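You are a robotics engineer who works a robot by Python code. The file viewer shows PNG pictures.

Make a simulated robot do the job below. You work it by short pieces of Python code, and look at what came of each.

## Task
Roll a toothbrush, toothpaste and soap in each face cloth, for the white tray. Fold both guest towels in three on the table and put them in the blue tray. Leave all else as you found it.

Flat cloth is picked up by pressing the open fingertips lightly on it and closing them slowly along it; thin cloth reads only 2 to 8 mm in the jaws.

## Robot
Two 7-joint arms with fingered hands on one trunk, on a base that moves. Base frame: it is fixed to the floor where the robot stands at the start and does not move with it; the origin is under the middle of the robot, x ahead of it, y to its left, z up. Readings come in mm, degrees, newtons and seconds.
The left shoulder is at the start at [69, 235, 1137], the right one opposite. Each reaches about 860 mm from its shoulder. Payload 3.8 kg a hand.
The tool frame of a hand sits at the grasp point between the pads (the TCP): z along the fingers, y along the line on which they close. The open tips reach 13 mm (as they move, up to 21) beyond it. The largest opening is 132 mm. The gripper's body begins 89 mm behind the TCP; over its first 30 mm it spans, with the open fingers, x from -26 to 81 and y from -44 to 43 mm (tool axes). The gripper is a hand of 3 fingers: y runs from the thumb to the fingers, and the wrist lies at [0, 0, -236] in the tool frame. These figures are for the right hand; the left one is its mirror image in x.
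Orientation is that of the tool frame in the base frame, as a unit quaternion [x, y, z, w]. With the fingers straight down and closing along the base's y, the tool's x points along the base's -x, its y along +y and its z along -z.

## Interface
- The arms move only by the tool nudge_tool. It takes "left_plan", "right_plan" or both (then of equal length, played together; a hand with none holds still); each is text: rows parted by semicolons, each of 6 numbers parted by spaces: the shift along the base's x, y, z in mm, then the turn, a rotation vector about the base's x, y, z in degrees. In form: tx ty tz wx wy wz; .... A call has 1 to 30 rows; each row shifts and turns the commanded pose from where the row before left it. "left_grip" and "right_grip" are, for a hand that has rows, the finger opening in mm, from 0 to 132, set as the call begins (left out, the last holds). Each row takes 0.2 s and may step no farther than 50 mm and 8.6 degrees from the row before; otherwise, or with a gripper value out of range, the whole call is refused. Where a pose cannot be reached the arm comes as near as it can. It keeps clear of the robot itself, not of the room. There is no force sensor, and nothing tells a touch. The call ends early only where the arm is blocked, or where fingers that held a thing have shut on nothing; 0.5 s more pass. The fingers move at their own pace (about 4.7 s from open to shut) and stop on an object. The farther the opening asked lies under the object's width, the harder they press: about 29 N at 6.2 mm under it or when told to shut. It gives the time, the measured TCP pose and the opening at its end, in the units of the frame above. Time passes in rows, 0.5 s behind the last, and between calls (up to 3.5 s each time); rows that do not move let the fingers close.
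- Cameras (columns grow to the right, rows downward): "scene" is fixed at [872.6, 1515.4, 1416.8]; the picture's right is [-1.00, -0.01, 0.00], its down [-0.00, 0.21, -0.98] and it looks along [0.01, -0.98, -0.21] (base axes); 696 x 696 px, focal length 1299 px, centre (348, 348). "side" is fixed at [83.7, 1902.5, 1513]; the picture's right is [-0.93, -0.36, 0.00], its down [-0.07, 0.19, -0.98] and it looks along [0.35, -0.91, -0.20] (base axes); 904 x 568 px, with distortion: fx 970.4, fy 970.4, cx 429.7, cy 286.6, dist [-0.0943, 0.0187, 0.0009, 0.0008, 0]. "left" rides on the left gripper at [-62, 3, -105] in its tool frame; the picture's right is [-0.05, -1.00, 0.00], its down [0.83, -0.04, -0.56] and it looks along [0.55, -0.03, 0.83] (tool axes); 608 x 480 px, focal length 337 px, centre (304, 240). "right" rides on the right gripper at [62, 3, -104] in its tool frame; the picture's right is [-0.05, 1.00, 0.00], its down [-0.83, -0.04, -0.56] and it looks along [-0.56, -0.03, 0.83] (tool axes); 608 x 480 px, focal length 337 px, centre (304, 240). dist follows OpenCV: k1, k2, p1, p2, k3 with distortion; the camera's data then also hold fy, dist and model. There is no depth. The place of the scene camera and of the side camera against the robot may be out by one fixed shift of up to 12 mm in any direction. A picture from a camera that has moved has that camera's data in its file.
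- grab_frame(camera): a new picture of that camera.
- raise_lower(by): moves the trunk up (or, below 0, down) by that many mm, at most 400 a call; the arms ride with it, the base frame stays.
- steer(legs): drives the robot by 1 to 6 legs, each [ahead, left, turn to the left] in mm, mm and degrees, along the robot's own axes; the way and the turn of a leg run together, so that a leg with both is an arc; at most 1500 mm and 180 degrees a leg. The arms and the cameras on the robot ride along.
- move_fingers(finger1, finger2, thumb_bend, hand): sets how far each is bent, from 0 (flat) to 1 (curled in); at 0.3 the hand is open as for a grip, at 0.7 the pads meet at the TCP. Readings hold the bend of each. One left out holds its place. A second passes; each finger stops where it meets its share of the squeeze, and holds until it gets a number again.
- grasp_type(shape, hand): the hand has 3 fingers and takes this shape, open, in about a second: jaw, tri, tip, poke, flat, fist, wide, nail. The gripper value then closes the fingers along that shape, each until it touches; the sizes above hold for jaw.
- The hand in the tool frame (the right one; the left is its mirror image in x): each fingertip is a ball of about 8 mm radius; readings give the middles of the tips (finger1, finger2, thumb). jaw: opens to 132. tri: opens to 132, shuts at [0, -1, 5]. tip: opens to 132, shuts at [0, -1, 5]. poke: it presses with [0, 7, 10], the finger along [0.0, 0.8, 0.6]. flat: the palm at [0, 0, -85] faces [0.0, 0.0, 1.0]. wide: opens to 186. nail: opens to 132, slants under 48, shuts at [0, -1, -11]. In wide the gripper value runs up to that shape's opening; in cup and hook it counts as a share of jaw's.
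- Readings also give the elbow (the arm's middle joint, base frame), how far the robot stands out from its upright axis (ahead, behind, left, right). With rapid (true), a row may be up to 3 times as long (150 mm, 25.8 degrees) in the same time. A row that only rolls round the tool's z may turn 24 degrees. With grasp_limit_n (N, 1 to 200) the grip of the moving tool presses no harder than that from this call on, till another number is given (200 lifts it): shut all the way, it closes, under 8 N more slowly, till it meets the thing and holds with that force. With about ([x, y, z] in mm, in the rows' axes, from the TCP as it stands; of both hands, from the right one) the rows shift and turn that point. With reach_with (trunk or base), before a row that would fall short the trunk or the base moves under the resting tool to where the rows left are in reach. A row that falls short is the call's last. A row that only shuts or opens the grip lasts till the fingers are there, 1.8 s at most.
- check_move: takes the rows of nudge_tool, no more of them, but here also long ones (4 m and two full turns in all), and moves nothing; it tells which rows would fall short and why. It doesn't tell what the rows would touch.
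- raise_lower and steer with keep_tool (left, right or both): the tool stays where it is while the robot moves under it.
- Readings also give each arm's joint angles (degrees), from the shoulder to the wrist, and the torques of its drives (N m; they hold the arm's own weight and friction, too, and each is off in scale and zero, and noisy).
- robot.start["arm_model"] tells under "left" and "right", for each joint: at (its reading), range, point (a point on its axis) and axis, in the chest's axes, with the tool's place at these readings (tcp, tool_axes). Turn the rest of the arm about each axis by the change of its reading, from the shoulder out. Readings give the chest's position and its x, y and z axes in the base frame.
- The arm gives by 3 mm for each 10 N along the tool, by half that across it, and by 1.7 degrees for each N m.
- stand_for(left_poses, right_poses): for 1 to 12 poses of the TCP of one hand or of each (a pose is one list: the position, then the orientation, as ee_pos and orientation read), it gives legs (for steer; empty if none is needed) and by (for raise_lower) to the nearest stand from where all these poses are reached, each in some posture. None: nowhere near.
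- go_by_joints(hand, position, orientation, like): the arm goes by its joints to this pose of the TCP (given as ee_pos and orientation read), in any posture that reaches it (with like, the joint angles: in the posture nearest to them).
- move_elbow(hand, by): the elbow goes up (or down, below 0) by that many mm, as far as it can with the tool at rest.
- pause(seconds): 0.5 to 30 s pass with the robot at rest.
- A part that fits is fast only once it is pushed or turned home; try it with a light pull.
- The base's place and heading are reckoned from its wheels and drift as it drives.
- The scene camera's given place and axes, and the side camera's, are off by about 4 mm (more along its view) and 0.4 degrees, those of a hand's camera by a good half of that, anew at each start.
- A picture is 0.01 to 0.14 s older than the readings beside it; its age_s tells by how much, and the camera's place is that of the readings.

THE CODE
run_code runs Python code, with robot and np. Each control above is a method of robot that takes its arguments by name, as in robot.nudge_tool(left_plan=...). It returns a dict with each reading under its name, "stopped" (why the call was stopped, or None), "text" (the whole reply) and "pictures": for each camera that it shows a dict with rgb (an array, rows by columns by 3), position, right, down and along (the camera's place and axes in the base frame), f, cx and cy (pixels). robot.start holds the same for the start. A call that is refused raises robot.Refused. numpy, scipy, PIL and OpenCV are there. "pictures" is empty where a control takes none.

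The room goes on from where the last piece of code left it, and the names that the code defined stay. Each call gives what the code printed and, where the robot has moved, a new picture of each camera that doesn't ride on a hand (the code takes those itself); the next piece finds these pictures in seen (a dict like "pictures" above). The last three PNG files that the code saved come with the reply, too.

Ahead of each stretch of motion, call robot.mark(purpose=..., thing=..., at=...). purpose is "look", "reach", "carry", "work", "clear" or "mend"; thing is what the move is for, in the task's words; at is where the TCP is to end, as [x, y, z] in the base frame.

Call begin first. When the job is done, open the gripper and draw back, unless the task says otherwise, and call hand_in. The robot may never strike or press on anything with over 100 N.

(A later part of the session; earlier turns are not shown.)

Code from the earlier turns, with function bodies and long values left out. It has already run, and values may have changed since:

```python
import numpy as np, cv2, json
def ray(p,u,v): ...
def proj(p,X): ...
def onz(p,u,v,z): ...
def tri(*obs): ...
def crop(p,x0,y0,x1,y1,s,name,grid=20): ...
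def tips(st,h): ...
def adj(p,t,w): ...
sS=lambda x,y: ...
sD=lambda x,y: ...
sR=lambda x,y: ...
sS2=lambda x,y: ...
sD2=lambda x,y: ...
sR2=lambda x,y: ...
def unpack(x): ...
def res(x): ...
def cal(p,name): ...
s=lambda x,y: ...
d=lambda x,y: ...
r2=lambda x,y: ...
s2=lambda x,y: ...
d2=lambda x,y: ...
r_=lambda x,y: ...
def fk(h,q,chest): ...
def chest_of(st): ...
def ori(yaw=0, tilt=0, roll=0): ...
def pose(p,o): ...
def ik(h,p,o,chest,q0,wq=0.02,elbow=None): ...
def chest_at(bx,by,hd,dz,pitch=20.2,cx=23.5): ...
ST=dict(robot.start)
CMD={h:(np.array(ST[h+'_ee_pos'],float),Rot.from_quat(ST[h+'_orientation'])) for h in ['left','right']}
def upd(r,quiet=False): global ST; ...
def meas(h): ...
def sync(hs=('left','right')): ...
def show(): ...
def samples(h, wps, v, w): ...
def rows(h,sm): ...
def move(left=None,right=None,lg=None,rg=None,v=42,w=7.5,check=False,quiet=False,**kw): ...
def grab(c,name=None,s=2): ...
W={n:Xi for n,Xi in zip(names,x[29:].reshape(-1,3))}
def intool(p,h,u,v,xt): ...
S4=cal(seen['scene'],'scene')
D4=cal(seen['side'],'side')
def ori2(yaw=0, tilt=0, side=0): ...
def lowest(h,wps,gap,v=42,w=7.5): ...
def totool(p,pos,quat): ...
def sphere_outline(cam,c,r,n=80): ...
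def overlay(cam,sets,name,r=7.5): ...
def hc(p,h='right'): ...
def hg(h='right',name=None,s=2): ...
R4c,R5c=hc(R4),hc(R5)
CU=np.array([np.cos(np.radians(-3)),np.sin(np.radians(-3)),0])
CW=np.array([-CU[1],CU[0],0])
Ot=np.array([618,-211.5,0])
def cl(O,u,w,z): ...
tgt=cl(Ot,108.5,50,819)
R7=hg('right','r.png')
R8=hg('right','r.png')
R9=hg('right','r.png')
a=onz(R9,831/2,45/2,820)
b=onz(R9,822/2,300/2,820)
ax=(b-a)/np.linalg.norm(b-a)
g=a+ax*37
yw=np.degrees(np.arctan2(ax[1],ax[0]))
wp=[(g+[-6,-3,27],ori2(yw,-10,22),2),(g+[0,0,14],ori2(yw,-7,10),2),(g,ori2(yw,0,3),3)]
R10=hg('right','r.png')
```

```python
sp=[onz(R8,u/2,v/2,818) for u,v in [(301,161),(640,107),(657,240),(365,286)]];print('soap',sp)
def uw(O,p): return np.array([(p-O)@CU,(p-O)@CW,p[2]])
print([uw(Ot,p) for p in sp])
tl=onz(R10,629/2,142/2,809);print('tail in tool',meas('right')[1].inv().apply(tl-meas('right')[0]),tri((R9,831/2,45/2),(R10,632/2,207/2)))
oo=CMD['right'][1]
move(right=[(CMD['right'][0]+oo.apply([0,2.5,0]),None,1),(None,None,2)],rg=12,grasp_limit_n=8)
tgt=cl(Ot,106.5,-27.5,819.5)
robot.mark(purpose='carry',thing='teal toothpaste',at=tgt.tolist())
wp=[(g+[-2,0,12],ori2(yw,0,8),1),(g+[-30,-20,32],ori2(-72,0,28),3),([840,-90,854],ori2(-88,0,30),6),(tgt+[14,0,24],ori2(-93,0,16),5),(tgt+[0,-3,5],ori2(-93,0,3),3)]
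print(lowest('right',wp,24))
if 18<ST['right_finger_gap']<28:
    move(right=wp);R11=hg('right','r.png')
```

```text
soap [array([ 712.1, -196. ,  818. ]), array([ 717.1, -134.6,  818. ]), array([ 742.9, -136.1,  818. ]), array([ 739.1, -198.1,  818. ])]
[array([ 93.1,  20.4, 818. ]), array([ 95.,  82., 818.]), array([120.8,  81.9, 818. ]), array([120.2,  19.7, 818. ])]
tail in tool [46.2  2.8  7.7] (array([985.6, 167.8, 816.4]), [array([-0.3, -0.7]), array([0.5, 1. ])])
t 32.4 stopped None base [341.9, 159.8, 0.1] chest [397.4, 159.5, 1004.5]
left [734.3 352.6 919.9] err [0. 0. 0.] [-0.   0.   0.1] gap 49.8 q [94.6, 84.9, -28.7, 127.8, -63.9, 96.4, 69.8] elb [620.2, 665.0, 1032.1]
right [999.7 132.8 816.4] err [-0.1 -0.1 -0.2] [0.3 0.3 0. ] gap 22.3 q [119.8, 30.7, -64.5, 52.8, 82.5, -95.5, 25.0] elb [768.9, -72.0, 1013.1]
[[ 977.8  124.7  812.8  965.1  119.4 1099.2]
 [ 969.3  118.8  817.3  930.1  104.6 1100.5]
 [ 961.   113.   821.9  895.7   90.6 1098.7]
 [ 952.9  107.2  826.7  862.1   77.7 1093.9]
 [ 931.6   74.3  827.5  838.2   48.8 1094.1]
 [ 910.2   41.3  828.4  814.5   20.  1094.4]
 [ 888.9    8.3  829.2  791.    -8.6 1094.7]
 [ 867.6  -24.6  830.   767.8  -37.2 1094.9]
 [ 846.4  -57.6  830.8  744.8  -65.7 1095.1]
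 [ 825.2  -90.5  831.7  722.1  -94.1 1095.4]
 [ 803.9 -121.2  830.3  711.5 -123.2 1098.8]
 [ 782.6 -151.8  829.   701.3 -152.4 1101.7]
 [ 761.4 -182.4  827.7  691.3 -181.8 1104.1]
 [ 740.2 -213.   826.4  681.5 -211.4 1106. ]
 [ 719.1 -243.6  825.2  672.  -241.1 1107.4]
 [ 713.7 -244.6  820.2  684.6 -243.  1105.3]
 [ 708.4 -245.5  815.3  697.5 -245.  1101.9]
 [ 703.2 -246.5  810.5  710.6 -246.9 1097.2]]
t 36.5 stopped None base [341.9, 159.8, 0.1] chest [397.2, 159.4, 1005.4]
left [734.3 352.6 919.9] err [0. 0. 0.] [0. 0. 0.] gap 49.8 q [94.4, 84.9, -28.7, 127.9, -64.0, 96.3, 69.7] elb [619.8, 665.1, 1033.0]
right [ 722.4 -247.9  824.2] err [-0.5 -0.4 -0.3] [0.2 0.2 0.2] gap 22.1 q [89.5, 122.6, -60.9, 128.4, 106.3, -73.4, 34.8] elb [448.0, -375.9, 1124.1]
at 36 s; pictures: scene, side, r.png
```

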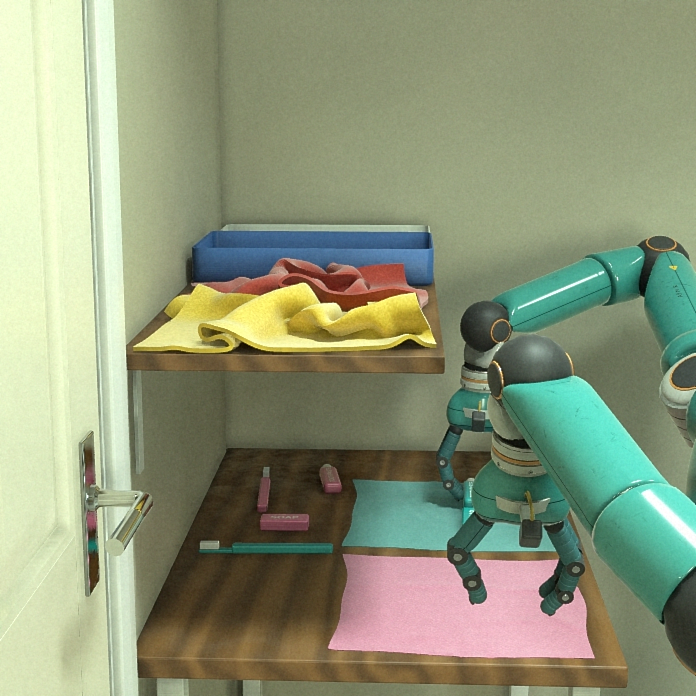

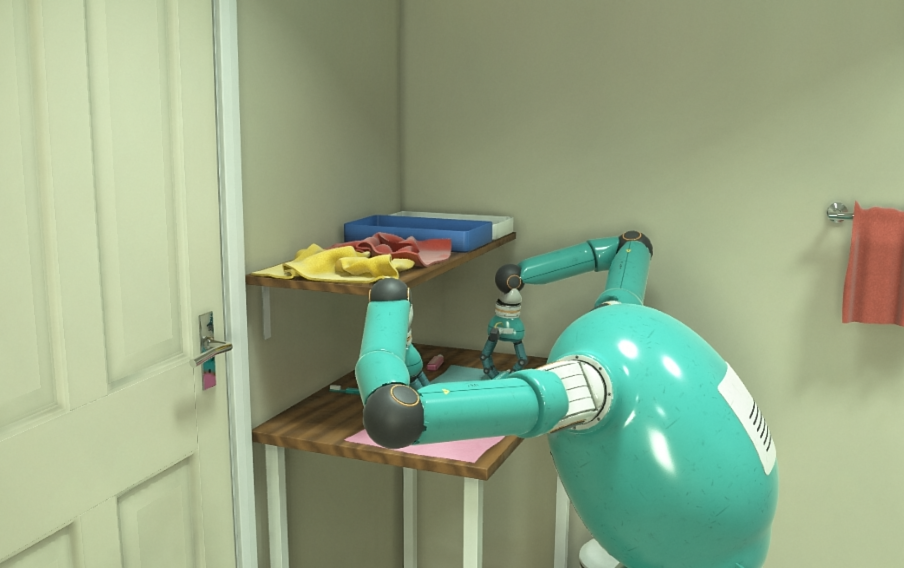

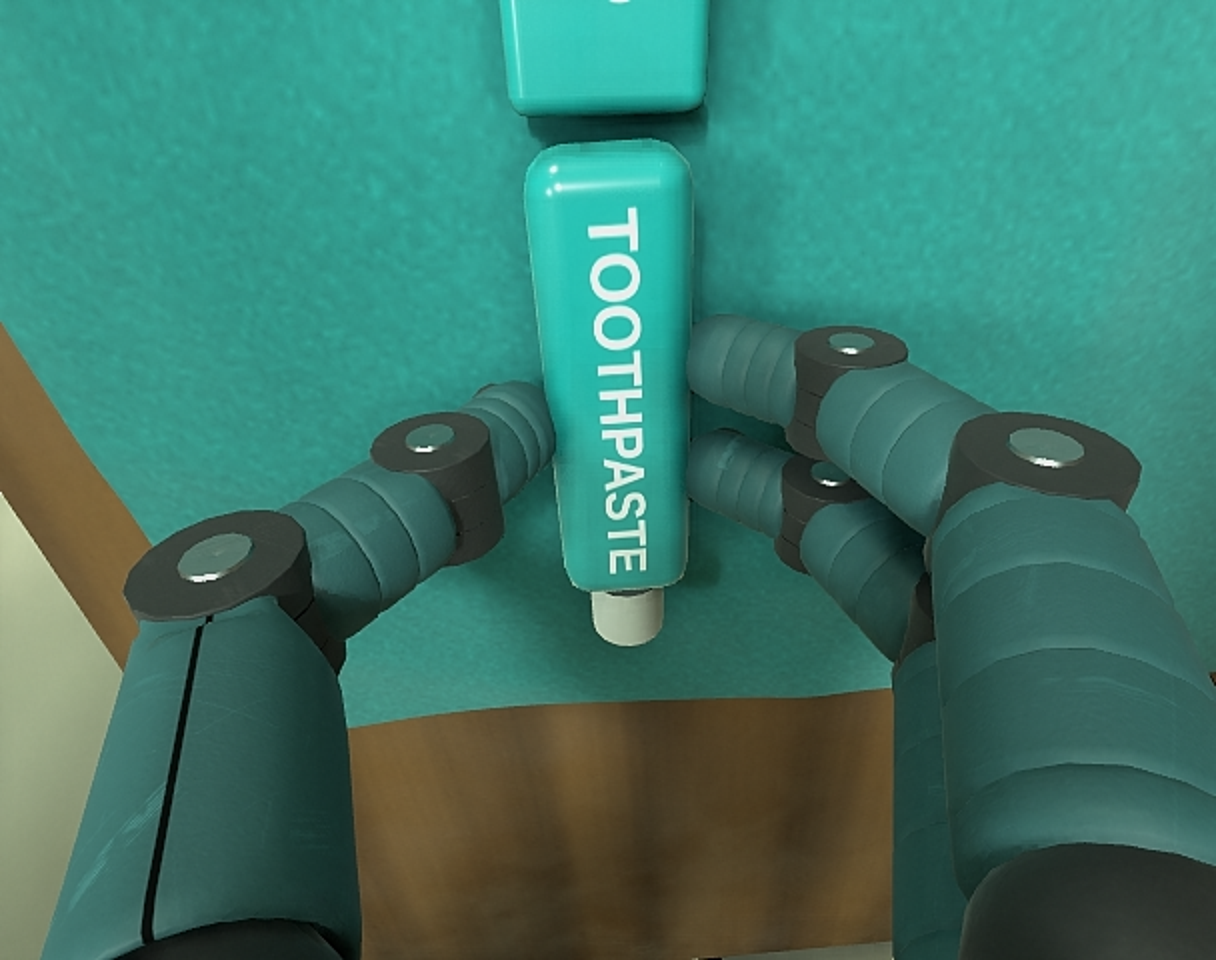

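```python
t2=tgt+CU*-1.5+CW*-0.5+[0,0,-1]
move(right=[(t2,None,2)],quiet=True)
robot.mark(purpose='clear',thing='teal toothpaste',at=(t2+[10,10,35]).tolist())
move(right=[(None,None,1)],rg=32,quiet=True)
robot.mark(purpose='reach',thing='teal toothbrush',at=[963,-61.5,812])
wp=[(t2+[0,0,20],None,1),(t2+[20,15,40],ori2(-85,3,16),2),([820,-150,850],ori2(-45,20,20),6),([945,-64,838],ori2(-1,20,0),7)]
print(lowest('right',wp,32))
move(right=wp)
R12=hg('right','r.png')
```

```text
[[ 697.7 -243.7  824.3  709.1 -244.3 1111.2]
 [ 708.6 -238.1  831.6  692.1 -233.  1118.2]
 [ 719.8 -232.4  839.1  675.6 -223.8 1122. ]
 [ 733.8 -222.1  837.2  680.7 -209.5 1118.1]
 [ 748.1 -211.6  835.4  685.8 -196.2 1113.9]
 [ 762.7 -201.   833.8  691.1 -184.  1109.5]
 [ 777.7 -190.2  832.3  696.7 -172.9 1104.9]
 [ 792.9 -179.2  831.   702.7 -162.7 1100.2]
 [ 808.4 -167.9  829.9  709.3 -153.4 1095.4]
 [ 827.7 -157.1  829.2  731.4 -141.9 1095.9]
 [ 847.2 -146.1  828.5  753.6 -129.9 1096.3]
 [ 866.9 -134.9  827.9  775.8 -117.4 1096.6]
 [ 886.6 -123.6  827.2  798.1 -104.4 1096.9]
 [ 905.1  -62.5  826.6  820.3  -90.9 1097. ]
 [ 920.4  -51.   823.8  842.4  -77.  1097. ]
 [ 935.9  -39.8  821.2  864.3  -62.6 1096.8]]
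t 41.8 stopped None base [341.9, 159.8, 0.1] chest [397.3, 159.4, 1005.0]
left [734.3 352.5 919.9] err [ 0.  -0.1  0. ] [0. 0. 0.] gap 49.8 q [94.5, 84.9, -28.7, 127.9, -63.9, 96.4, 69.8] elb [619.8, 665.1, 1033.0]
right [944.9 -64.3 838.4] err [-0.1 -0.3  0.4] [-0.2  0.2  0.2] gap 30.1 q [106.1, 72.9, -59.9, 105.0, 77.6, -86.5, -32.2] elb [681.0, -295.0, 1022.9]
at 42 s; pictures: scene, side, r.png
```

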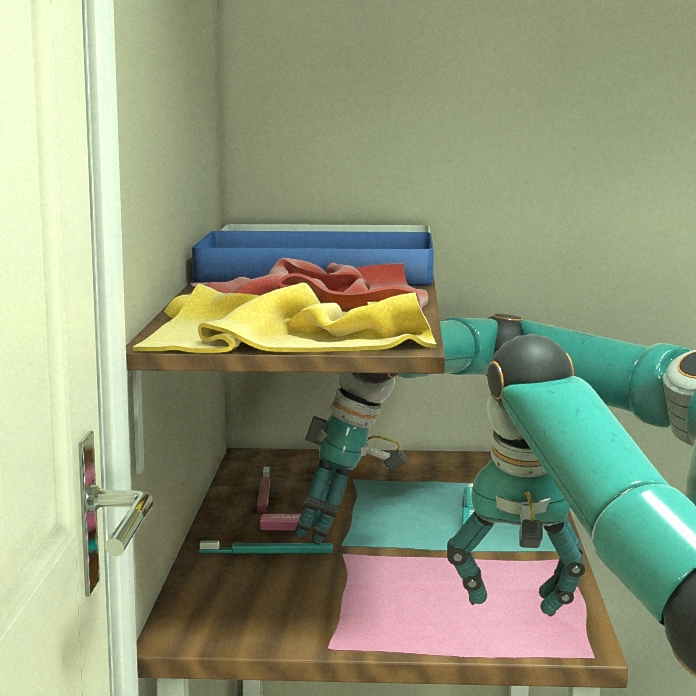

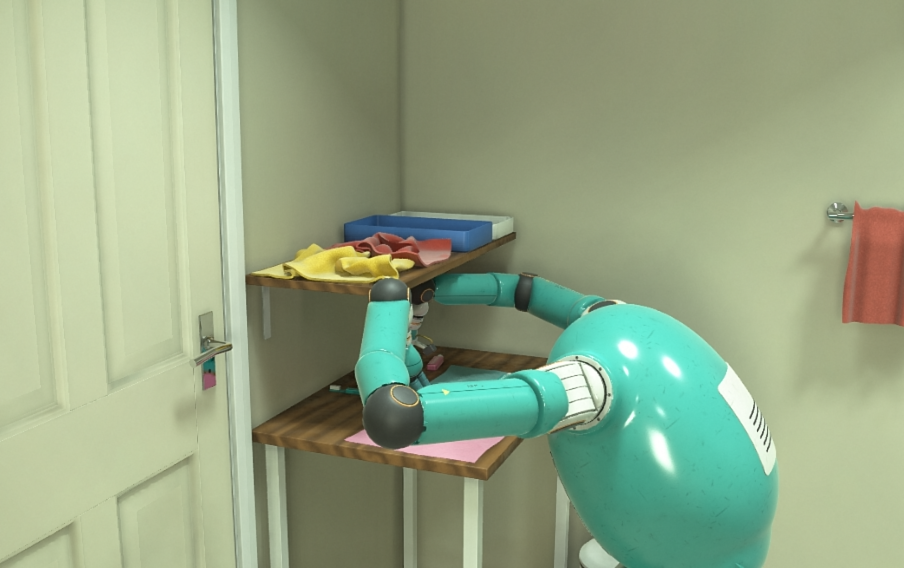

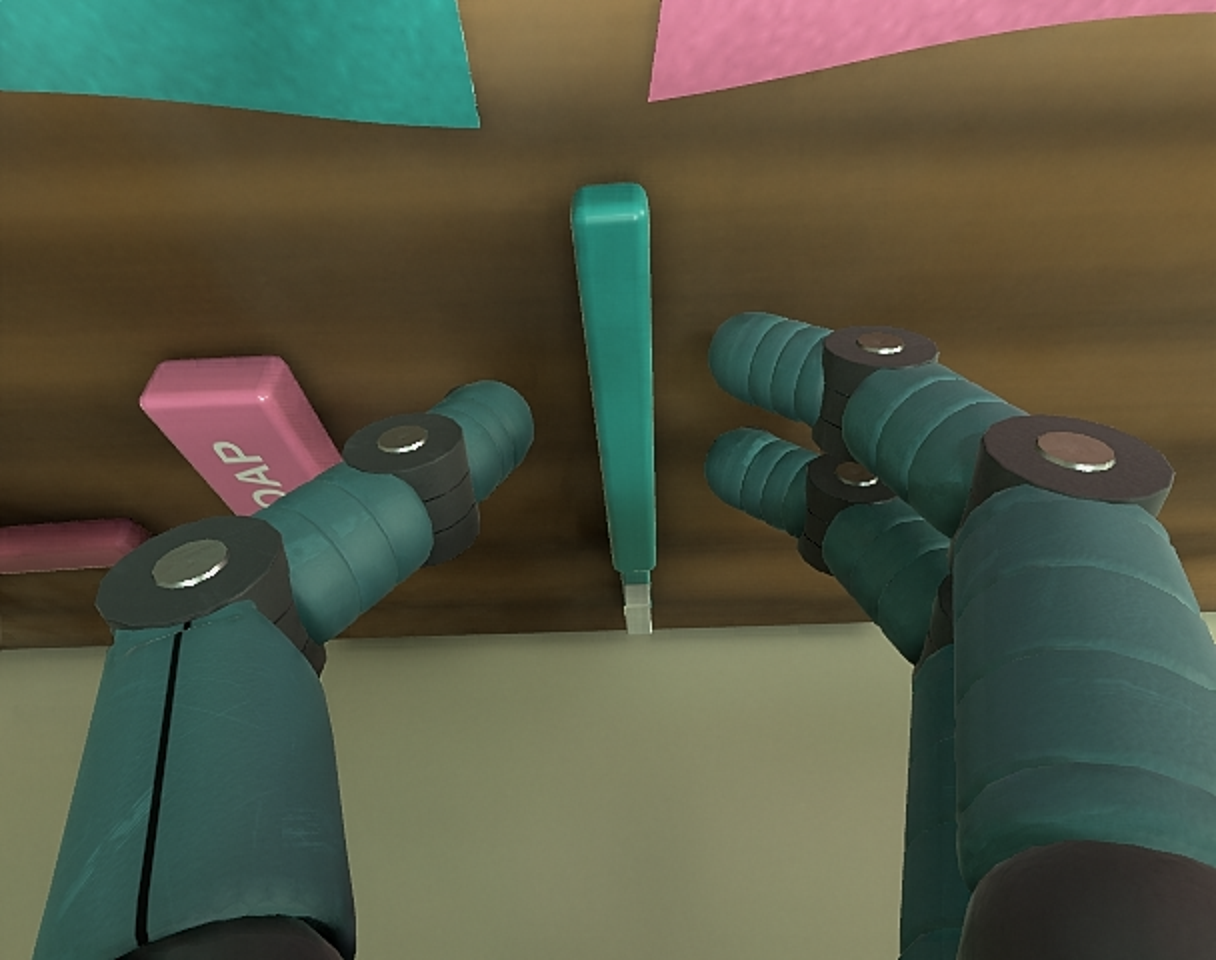

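```python
for z in (809,812):
    a=onz(R12,611/2,217/2,z);b=onz(R12,636/2,571/2,z);print(a,b,np.linalg.norm(a-b),np.degrees(np.arctan2(*(b-a)[1::-1])))
print(tri((R12,611/2,217/2),(R9,348/2,872/2)),tri((R12,651/2,633/2),(R9,817/2,818/2)))
a=onz(R12,611/2,217/2,810.5);b=onz(R12,636/2,571/2,810.5);ax=(b-a)/np.linalg.norm(b-a);yw=np.degrees(np.arctan2(ax[1],ax[0]))
g=a+ax*43;g[2]=812;print(g,yw)
tq0=np.array(ST['right_joint torques'])
move(right=[(g+[-3,0,12],ori2(yw,7),2),(g+[0,0,3],ori2(yw,0),2),(g,None,1)])
print(ST['right_fingertips'],ST['right_joint torques'],tq0)
R13=hg('right','r.png')
print(tri((R12,611/2,217/2),(R9,348/2,872/2)))
```

```text
[921. -64. 809.] [1051.   -63.6  809. ] 129.98939669390182 0.1758032115086965
[919.2 -63.9 812. ] [1045.6  -63.5  812. ] 126.40840842505861 0.17580321150869638
(array([920. , -63.9, 810.5]), [array([ 0.1, -0.4]), array([0.2, 0.1])]) (array([1085.3,  -59.6,  816.7]), [array([-0.2,  0.7]), array([-0.5, -0.6])])
[963.1 -63.8 812. ] 0.17580321150869793
t 43.2 stopped None base [341.9, 159.8, 0.1] chest [397.2, 159.5, 1005.0]
left [734.1 352.5 920. ] err [-0.2 -0.1  0.1] [0. 0. 0.] gap 49.8 q [94.5, 84.9, -28.7, 127.9, -63.9, 96.4, 69.7] elb [619.8, 665.1, 1033.0]
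right [962.8 -63.6 814.3] err [-0.3  0.2  2.3] [0.1 0.1 0.1] gap 30.6 q [109.7, 60.4, -62.3, 77.5, 88.6, -97.7, -48.3] elb [724.0, -239.0, 1011.1]
[[12.3, 24.6, 5.8], [-12.2, 23.8, 4.7], [-0.3, -23.9, 4.1]] [16.24, 2.41, 5.12, 0.69, 0.09, 0.0, 0.15] [14.4  3.1  6.5 -0.  -0.4  0.5  0.1]
(array([920. , -63.9, 810.5]), [array([ 0.1, -0.4]), array([0.2, 0.1])])
at 43 s; pictures: scene, side, r.png
```

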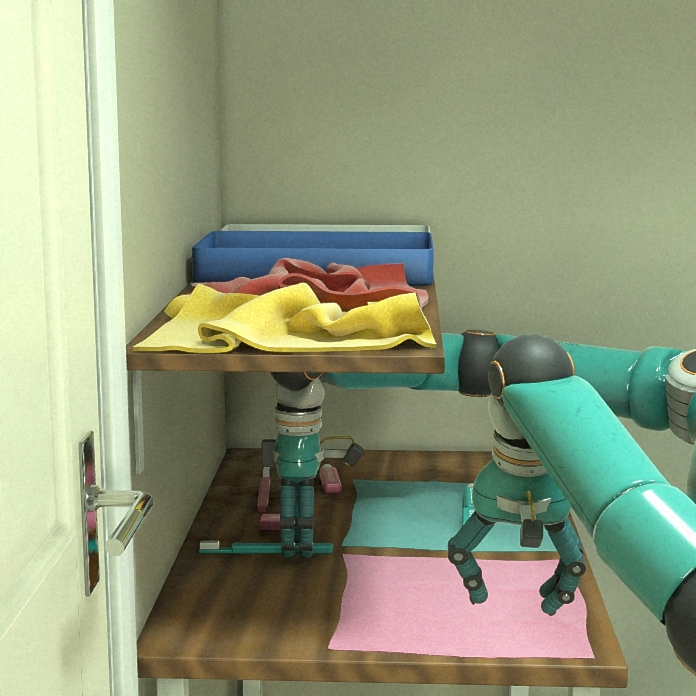

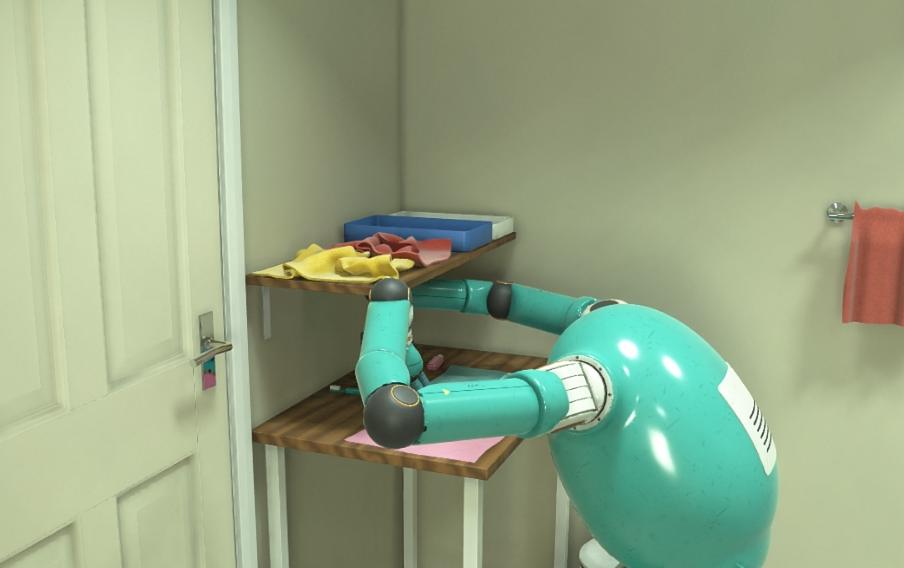

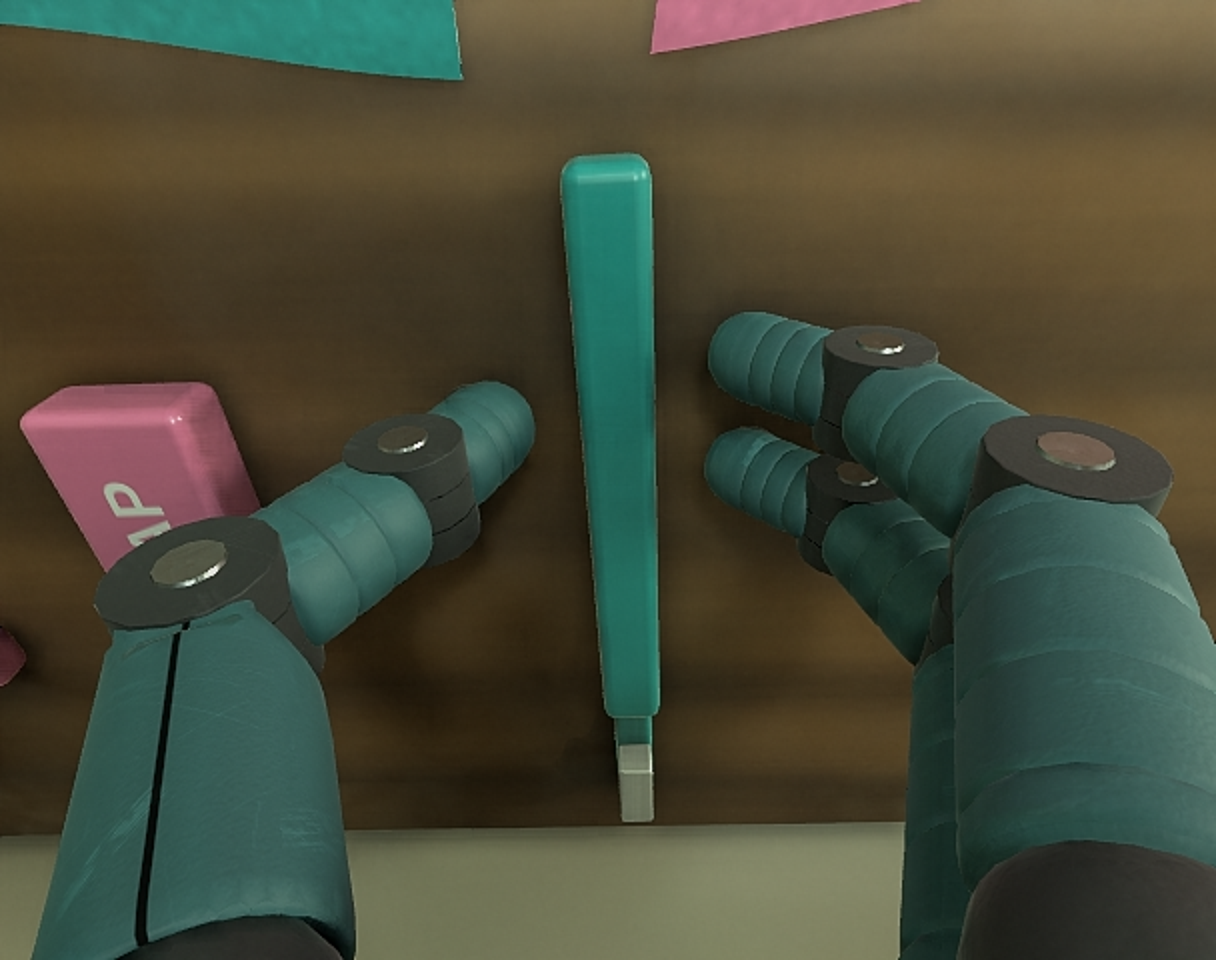

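```python
move(right=[(g+[0,-0.5,2.5],None,1),(None,None,2)],rg=2,grasp_limit_n=8)
tgt=cl(Ot,84,42,831)
robot.mark(purpose='carry',thing='teal toothbrush',at=tgt.tolist())
wp=[(g+[0,0,14],ori2(yw,0,7),1),(g+[-25,-5,33],ori2(-8,0,26),3),([830,-115,850],ori2(-55,0,28),7),(tgt+[25,0,16],ori2(-90,0,18),6),(tgt,ori2(-93,0,12),3)]
print(lowest('right',wp,13)[:,[2,3,4,5]])
r=move(right=wp,check=True)
if 8<ST['right_finger_gap']<16 and 'every row' in r['text']:
    move(right=wp);R14=hg('right','r.png')
```

```text
t 44.3 stopped None base [341.9, 159.8, 0.1] chest [396.9, 159.5, 1007.5]
left [734.2 352.7 919.9] err [-0.1  0.1  0. ] [0. 0. 0.] gap 49.8 q [94.0, 84.9, -28.8, 128.0, -64.2, 96.0, 69.6] elb [619.1, 664.9, 1035.0]
right [962.8 -64.1 814.9] err [-0.3  0.2  0.4] [-0.   0.1  0.1] gap 5.8 q [110.0, 60.6, -63.4, 77.4, 89.1, -97.0, -48.4] elb [723.0, -239.1, 1015.9]
[[ 811.3  963.2  -92.6 1097.2]
 [ 816.1  951.1 -119.8 1099. ]
 [ 821.1  938.  -146.1 1097.9]
 [ 826.1  923.7 -171.3 1094.1]
 [ 826.8  895.8 -176.4 1094.3]
 [ 827.5  868.1 -180.  1094.5]
 [ 828.1  840.8 -182.3 1094.7]
 [ 828.8  814.2 -183.1 1094.9]
 [ 829.5  788.3 -182.7 1095. ]
 [ 830.1  763.2 -181.2 1095.2]
 [ 830.8  739.2 -178.5 1095.4]
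 [ 830.6  722.4 -177.3 1098. ]
 [ 830.4  706.9 -176.1 1100.4]
 [ 830.2  692.5 -175.  1102.7]
 [ 830.1  679.3 -174.2 1104.8]
 [ 829.9  667.2 -173.8 1106.8]
 [ 829.8  656.2 -174.  1108.4]
 [ 824.9  655.7 -173.  1105.5]
 [ 820.   655.4 -172.1 1102.3]
 [ 815.1  655.1 -171.4 1098.8]]
20 rows: every row is in reach
right fingertips at the last pose, as now bent (base frame): [[718.0, -163.0, 828.0], [717.0, -187.0, 828.0], [690.0, -173.0, 823.0]]
at 44 s; pictures: scene, side
```

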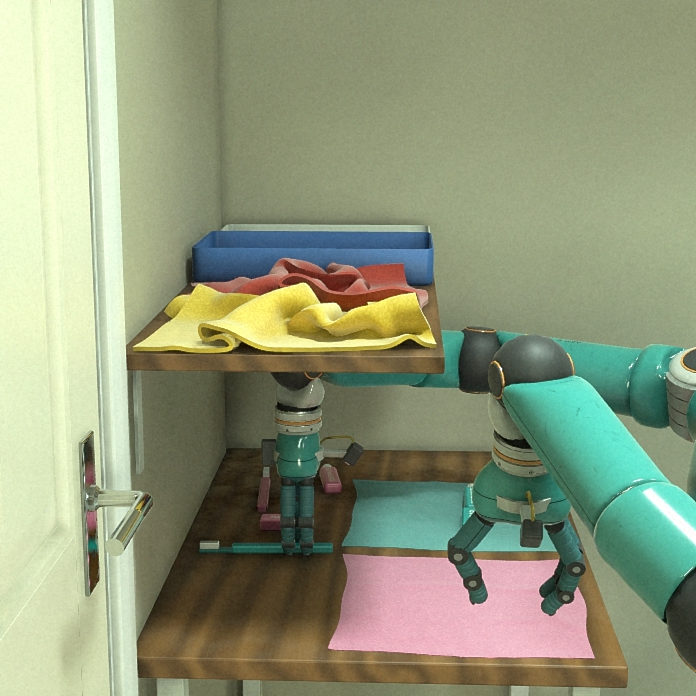

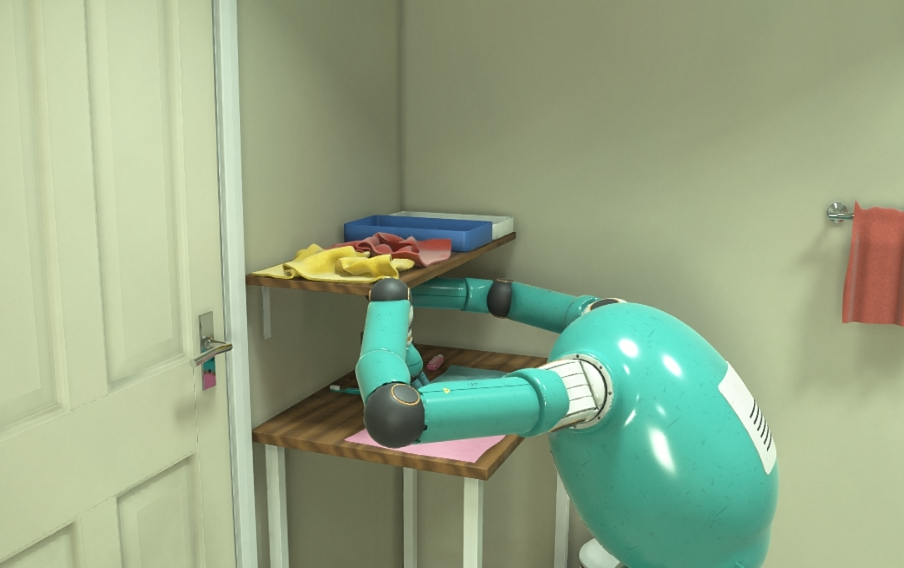

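```python
print(ST['right_fingertips'],ST['right_bend'])
R14=hg('right','r.png');S14=cal(grab('scene'),'scene');crop(S14,190,500,350,570,8,'a.png',10)
```

```text
[[12.2, 11.8, 5.4], [-11.6, 12.4, 6.1], [0.3, -16.7, 4.5]] [0.67, 0.67, 0.67]
at 44 s; pictures: r.png, a.png
```

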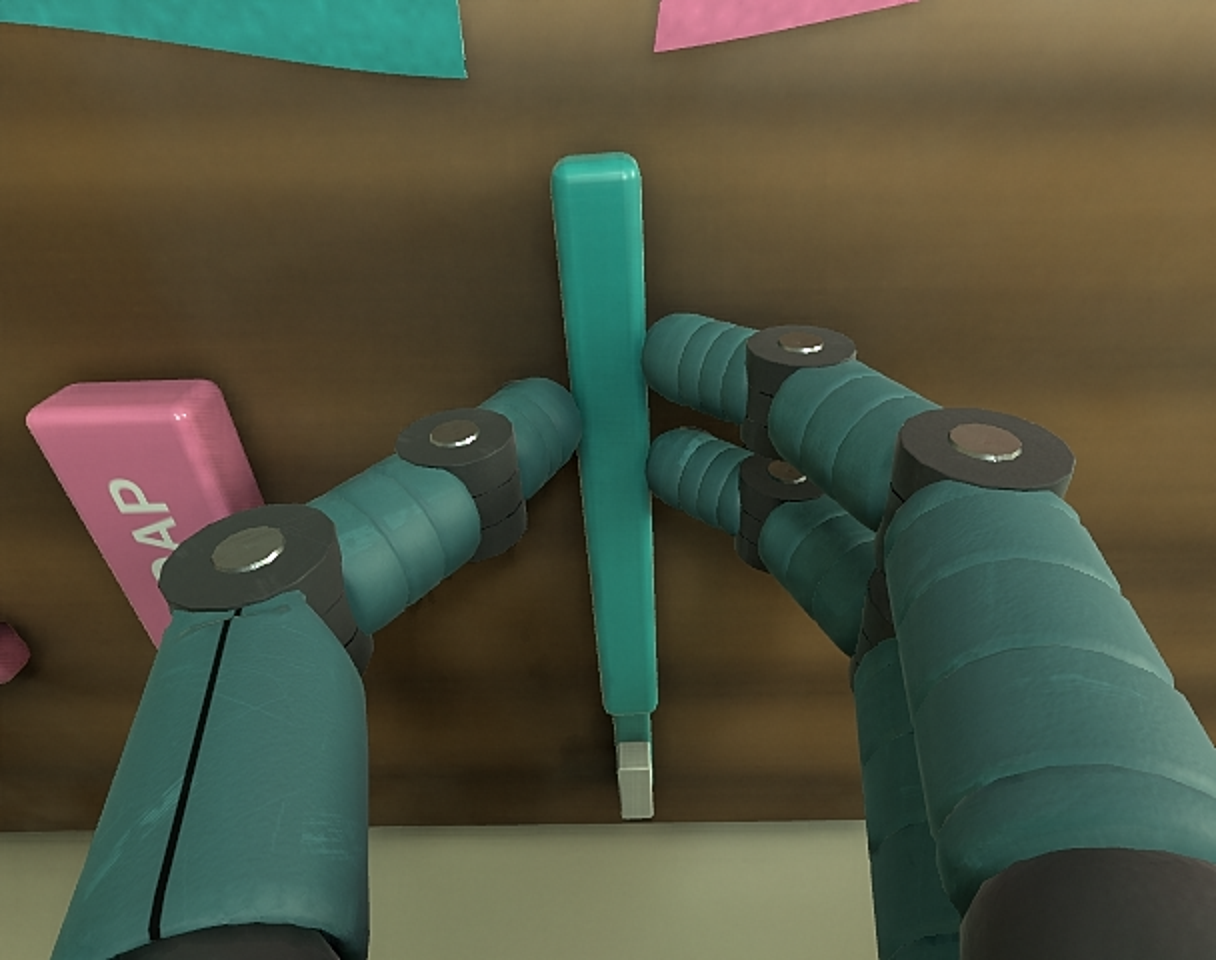

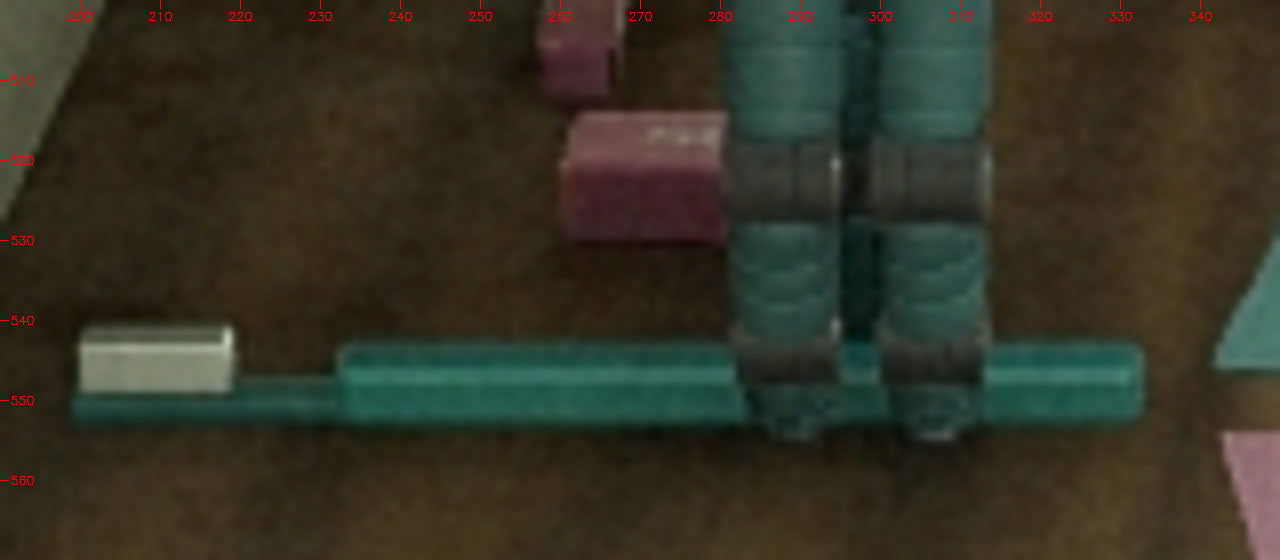

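```python
move(right=[(g+[0,-0.5,14],ori2(yw,0,7),2)]+wp[1:2])
R15=hg('right','r.png');print(ST['right_fingertips'])
```

```text
t 45.8 stopped None base [341.9, 159.8, 0.1] chest [397.1, 159.4, 1007.5]
left [734.3 352.7 919.9] err [0.  0.1 0. ] [-0.   0.   0.1] gap 49.8 q [94.0, 85.0, -28.8, 128.0, -64.2, 96.0, 69.6] elb [619.1, 665.9, 1035.0]
right [938.3 -68.9 845.2] err [ 0.2 -0.1  0.2] [0.2 0.3 0.1] gap 9.5 q [96.7, 74.2, -48.8, 85.8, 107.1, -83.6, -47.3] elb [666.0, -311.3, 1002.0]
[[11.4, 12.7, 5.6], [-11.8, 11.9, 4.7], [0.5, -14.1, 4.1]]
at 46 s; pictures: scene, side, r.png
```

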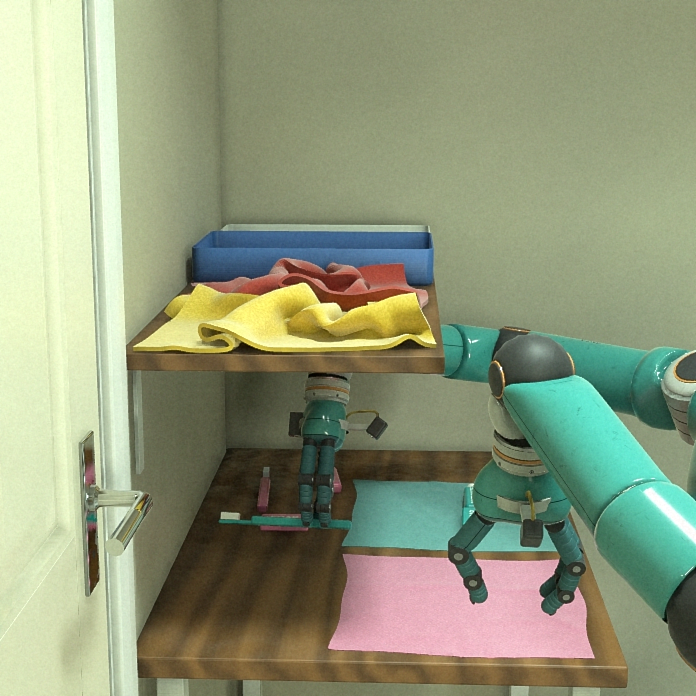

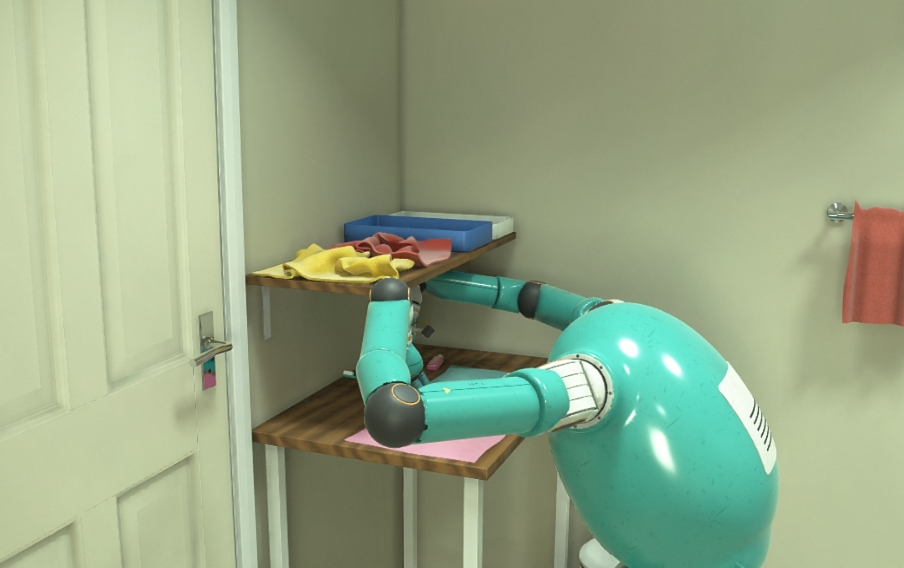

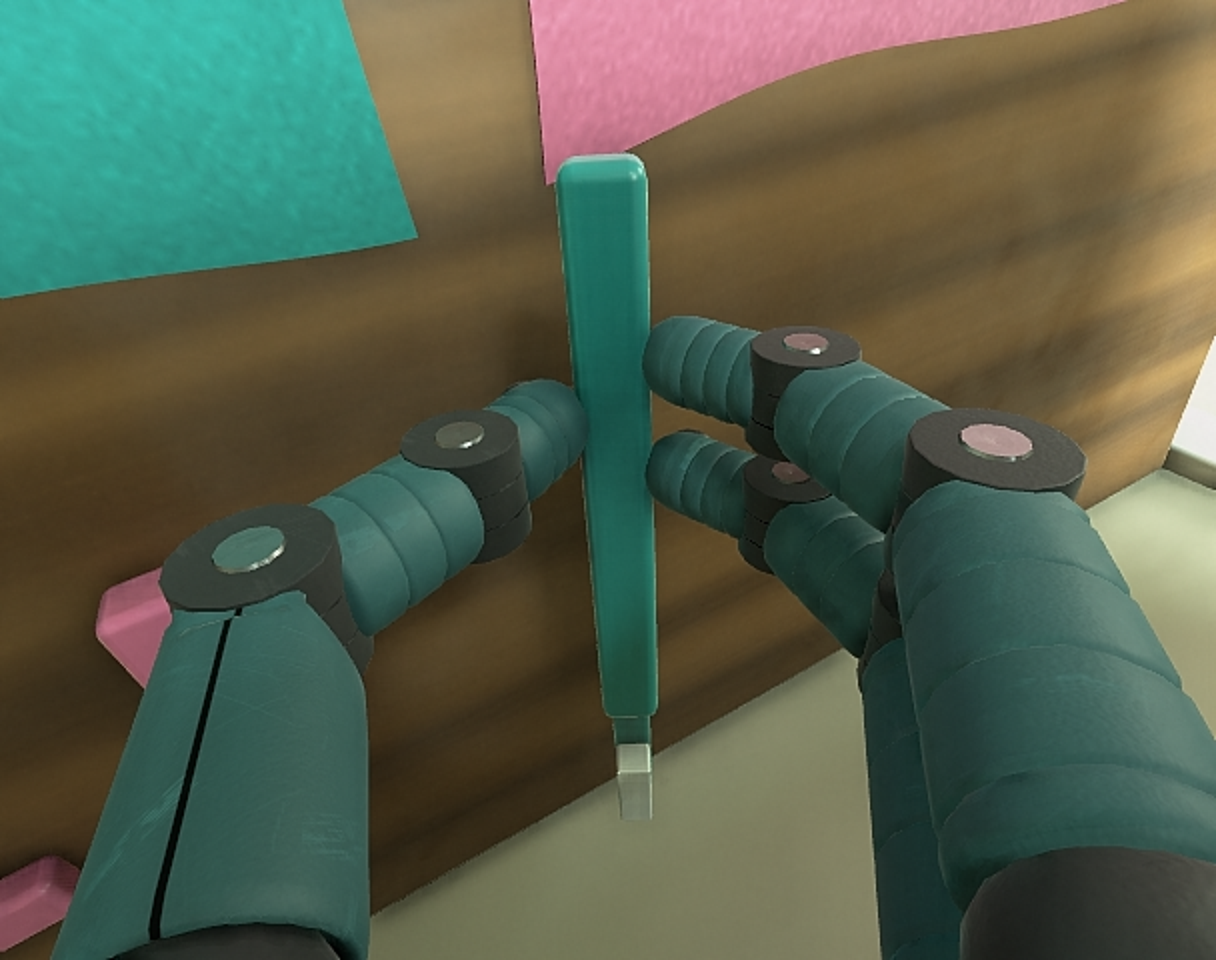

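```python
move(right=wp[2:-1]+[(tgt+[0,0,1.5],ori2(-93,0,12),3)])
R16=hg('right','r.png');L16=grab('left','l.png')
```

```text
t 49.4 stopped None base [341.9, 159.8, 0.1] chest [397.5, 159.6, 1006.1]
left [734.4 352.5 919.8] err [ 0.1 -0.1 -0.1] [ 0.1  0.1 -0. ] gap 49.8 q [94.3, 84.9, -28.8, 127.9, -64.1, 96.2, 69.7] elb [620.0, 664.9, 1033.1]
right [ 705.2 -174.2  832.7] err [ 1.1 -0.2  0.2] [ 0.3 -0.  -0.1] gap 9.5 q [59.8, 133.8, -30.1, 143.8, 106.0, -53.7, 51.4] elb [441.1, -336.1, 1191.9]
at 49 s; pictures: scene, side, r.png, l.png
```

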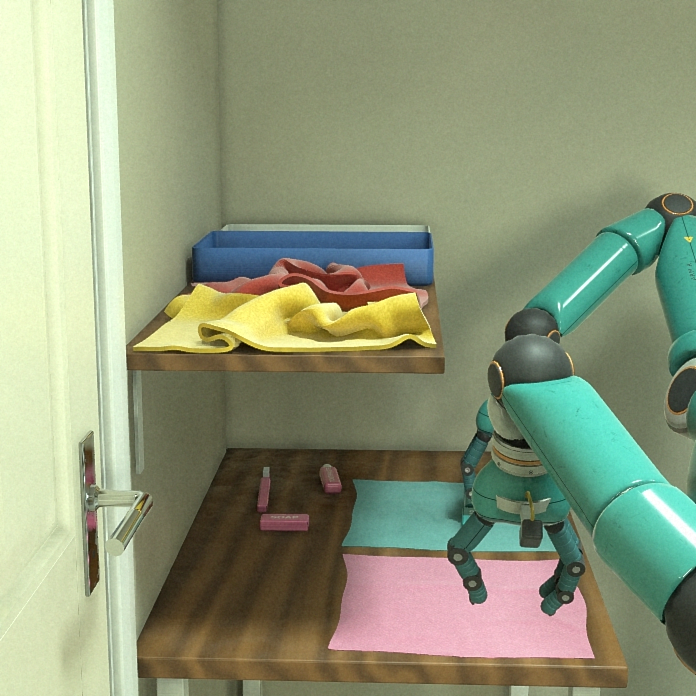

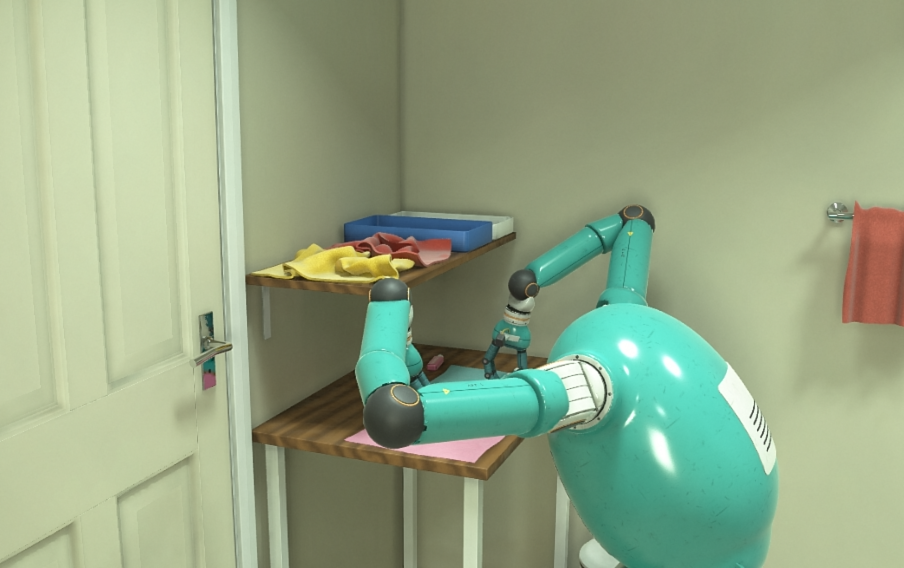

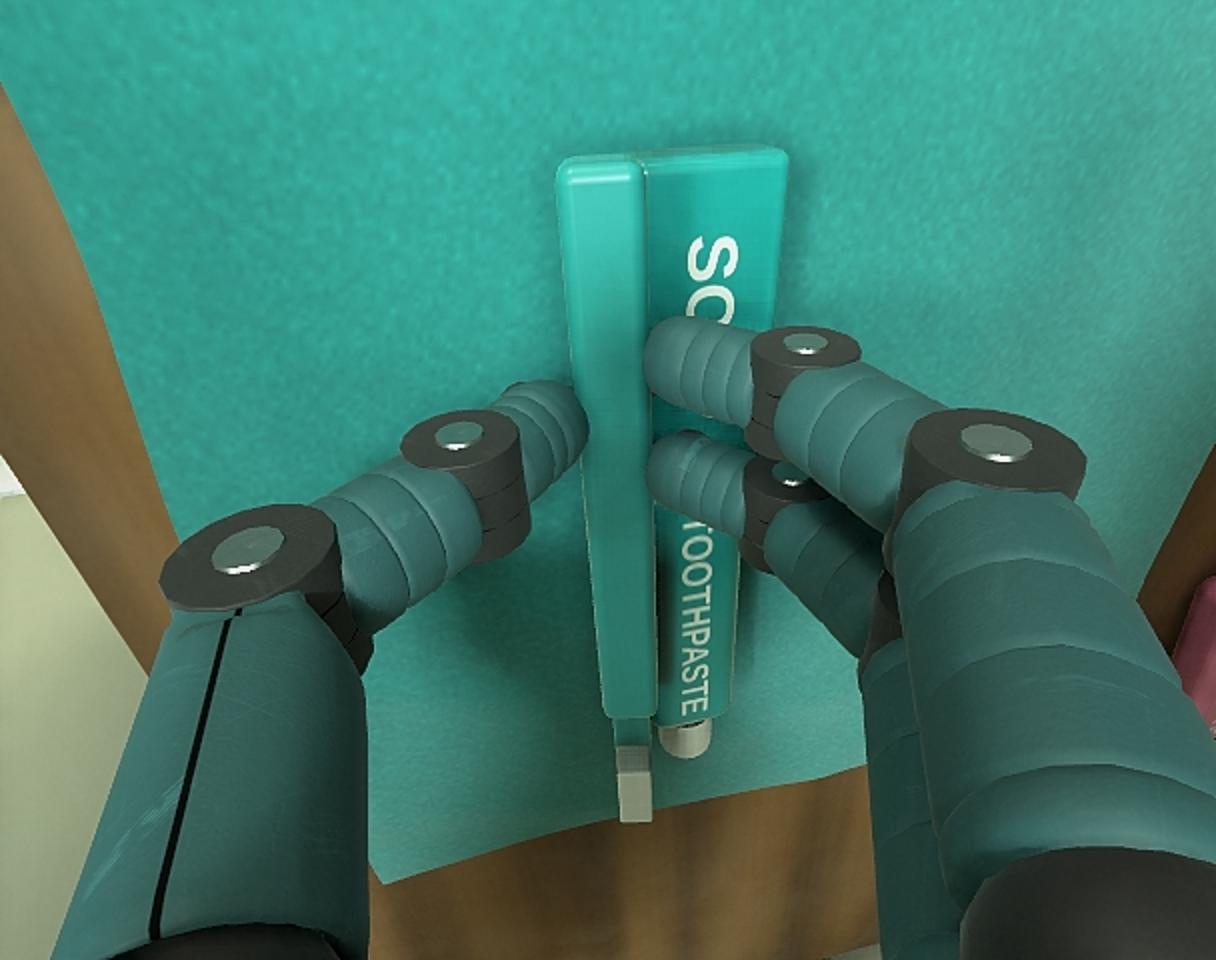

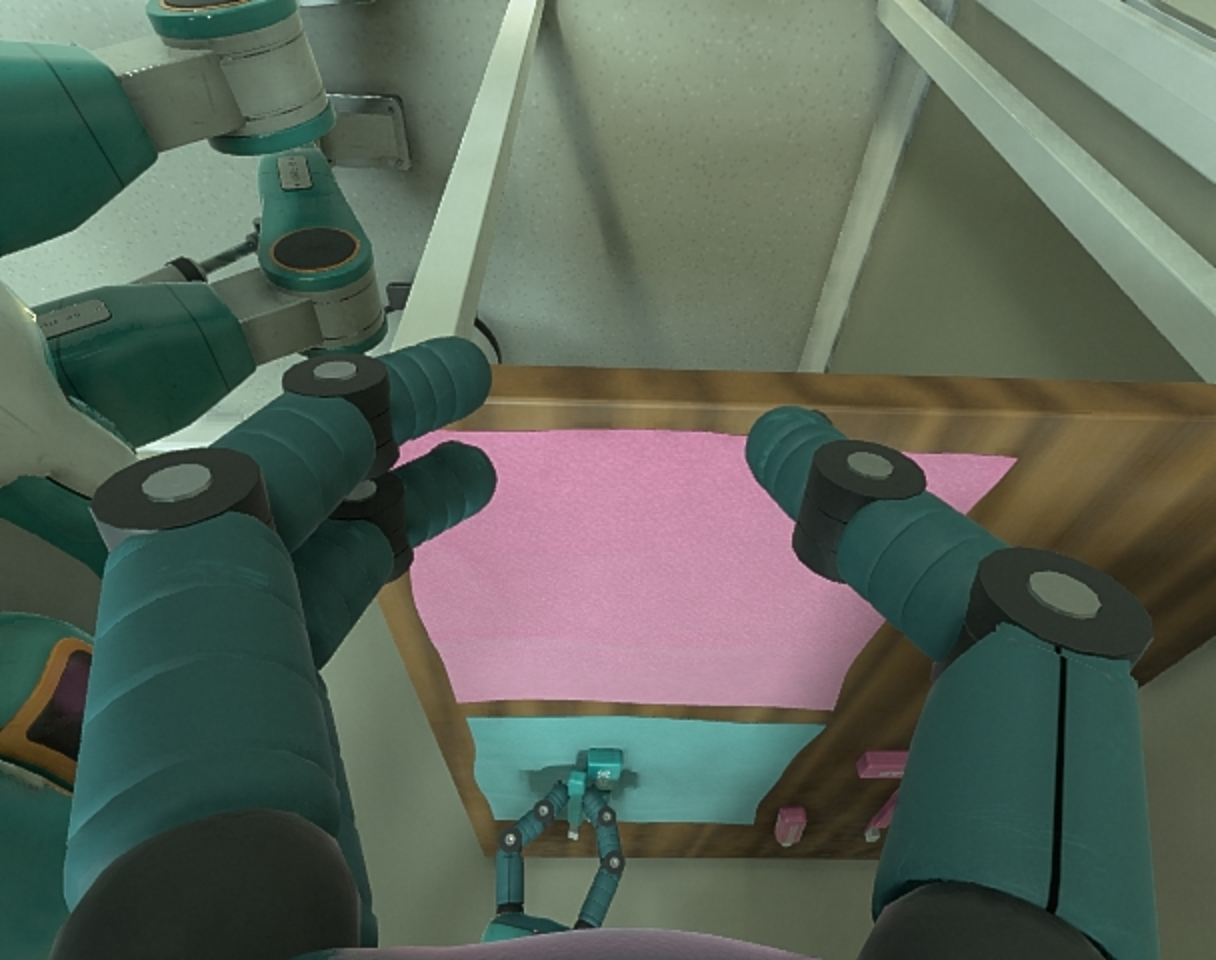

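```python
t2=tgt+CU*-2.2+[0,0,0]
move(right=[(t2,ori2(-93,0,9),1)],quiet=True)
robot.mark(purpose='clear',thing='teal toothbrush',at=(t2+[20,0,22]).tolist())
move(right=[(None,None,1)],rg=22,quiet=True)
move(right=[(t2+[10,0,14],ori2(-93,0,10),1),(t2+[60,0,24],ori2(-85,0,20),2)],rg=46)
R17=hg('right','r.png');L17=grab('left','l.png')
print('psoap',tri((R12,265/2,402/2),(R13,178/2,418/2)),tri((R12,143/2,403/2),(R13,27/2,420/2)))
```

```text
t 52.3 stopped None base [341.9, 159.8, 0.1] chest [397.4, 159.6, 1006.1]
left [734.3 352.6 919.9] err [0. 0. 0.] [ 0.1  0.1 -0. ] gap 49.8 q [94.3, 84.9, -28.7, 127.9, -64.1, 96.2, 69.7] elb [619.1, 664.9, 1034.1]
right [ 763.1 -174.1  855.4] err [ 1.2 -0.3  0.4] [ 0.1  0.1 -0.1] gap 44.5 q [59.9, 128.9, -26.9, 137.4, 102.2, -53.2, 43.8] elb [453.9, -349.0, 1174.0]
psoap (array([ 954.5, -140.6,  816.6]), [array([ 0.9, -0.4]), array([-1.2,  0.3])]) (array([ 954.4, -168.5,  814.9]), [array([ 0.7, -0.3]), array([-1. ,  0.3])])
at 52 s; pictures: scene, side, r.png, l.png
```

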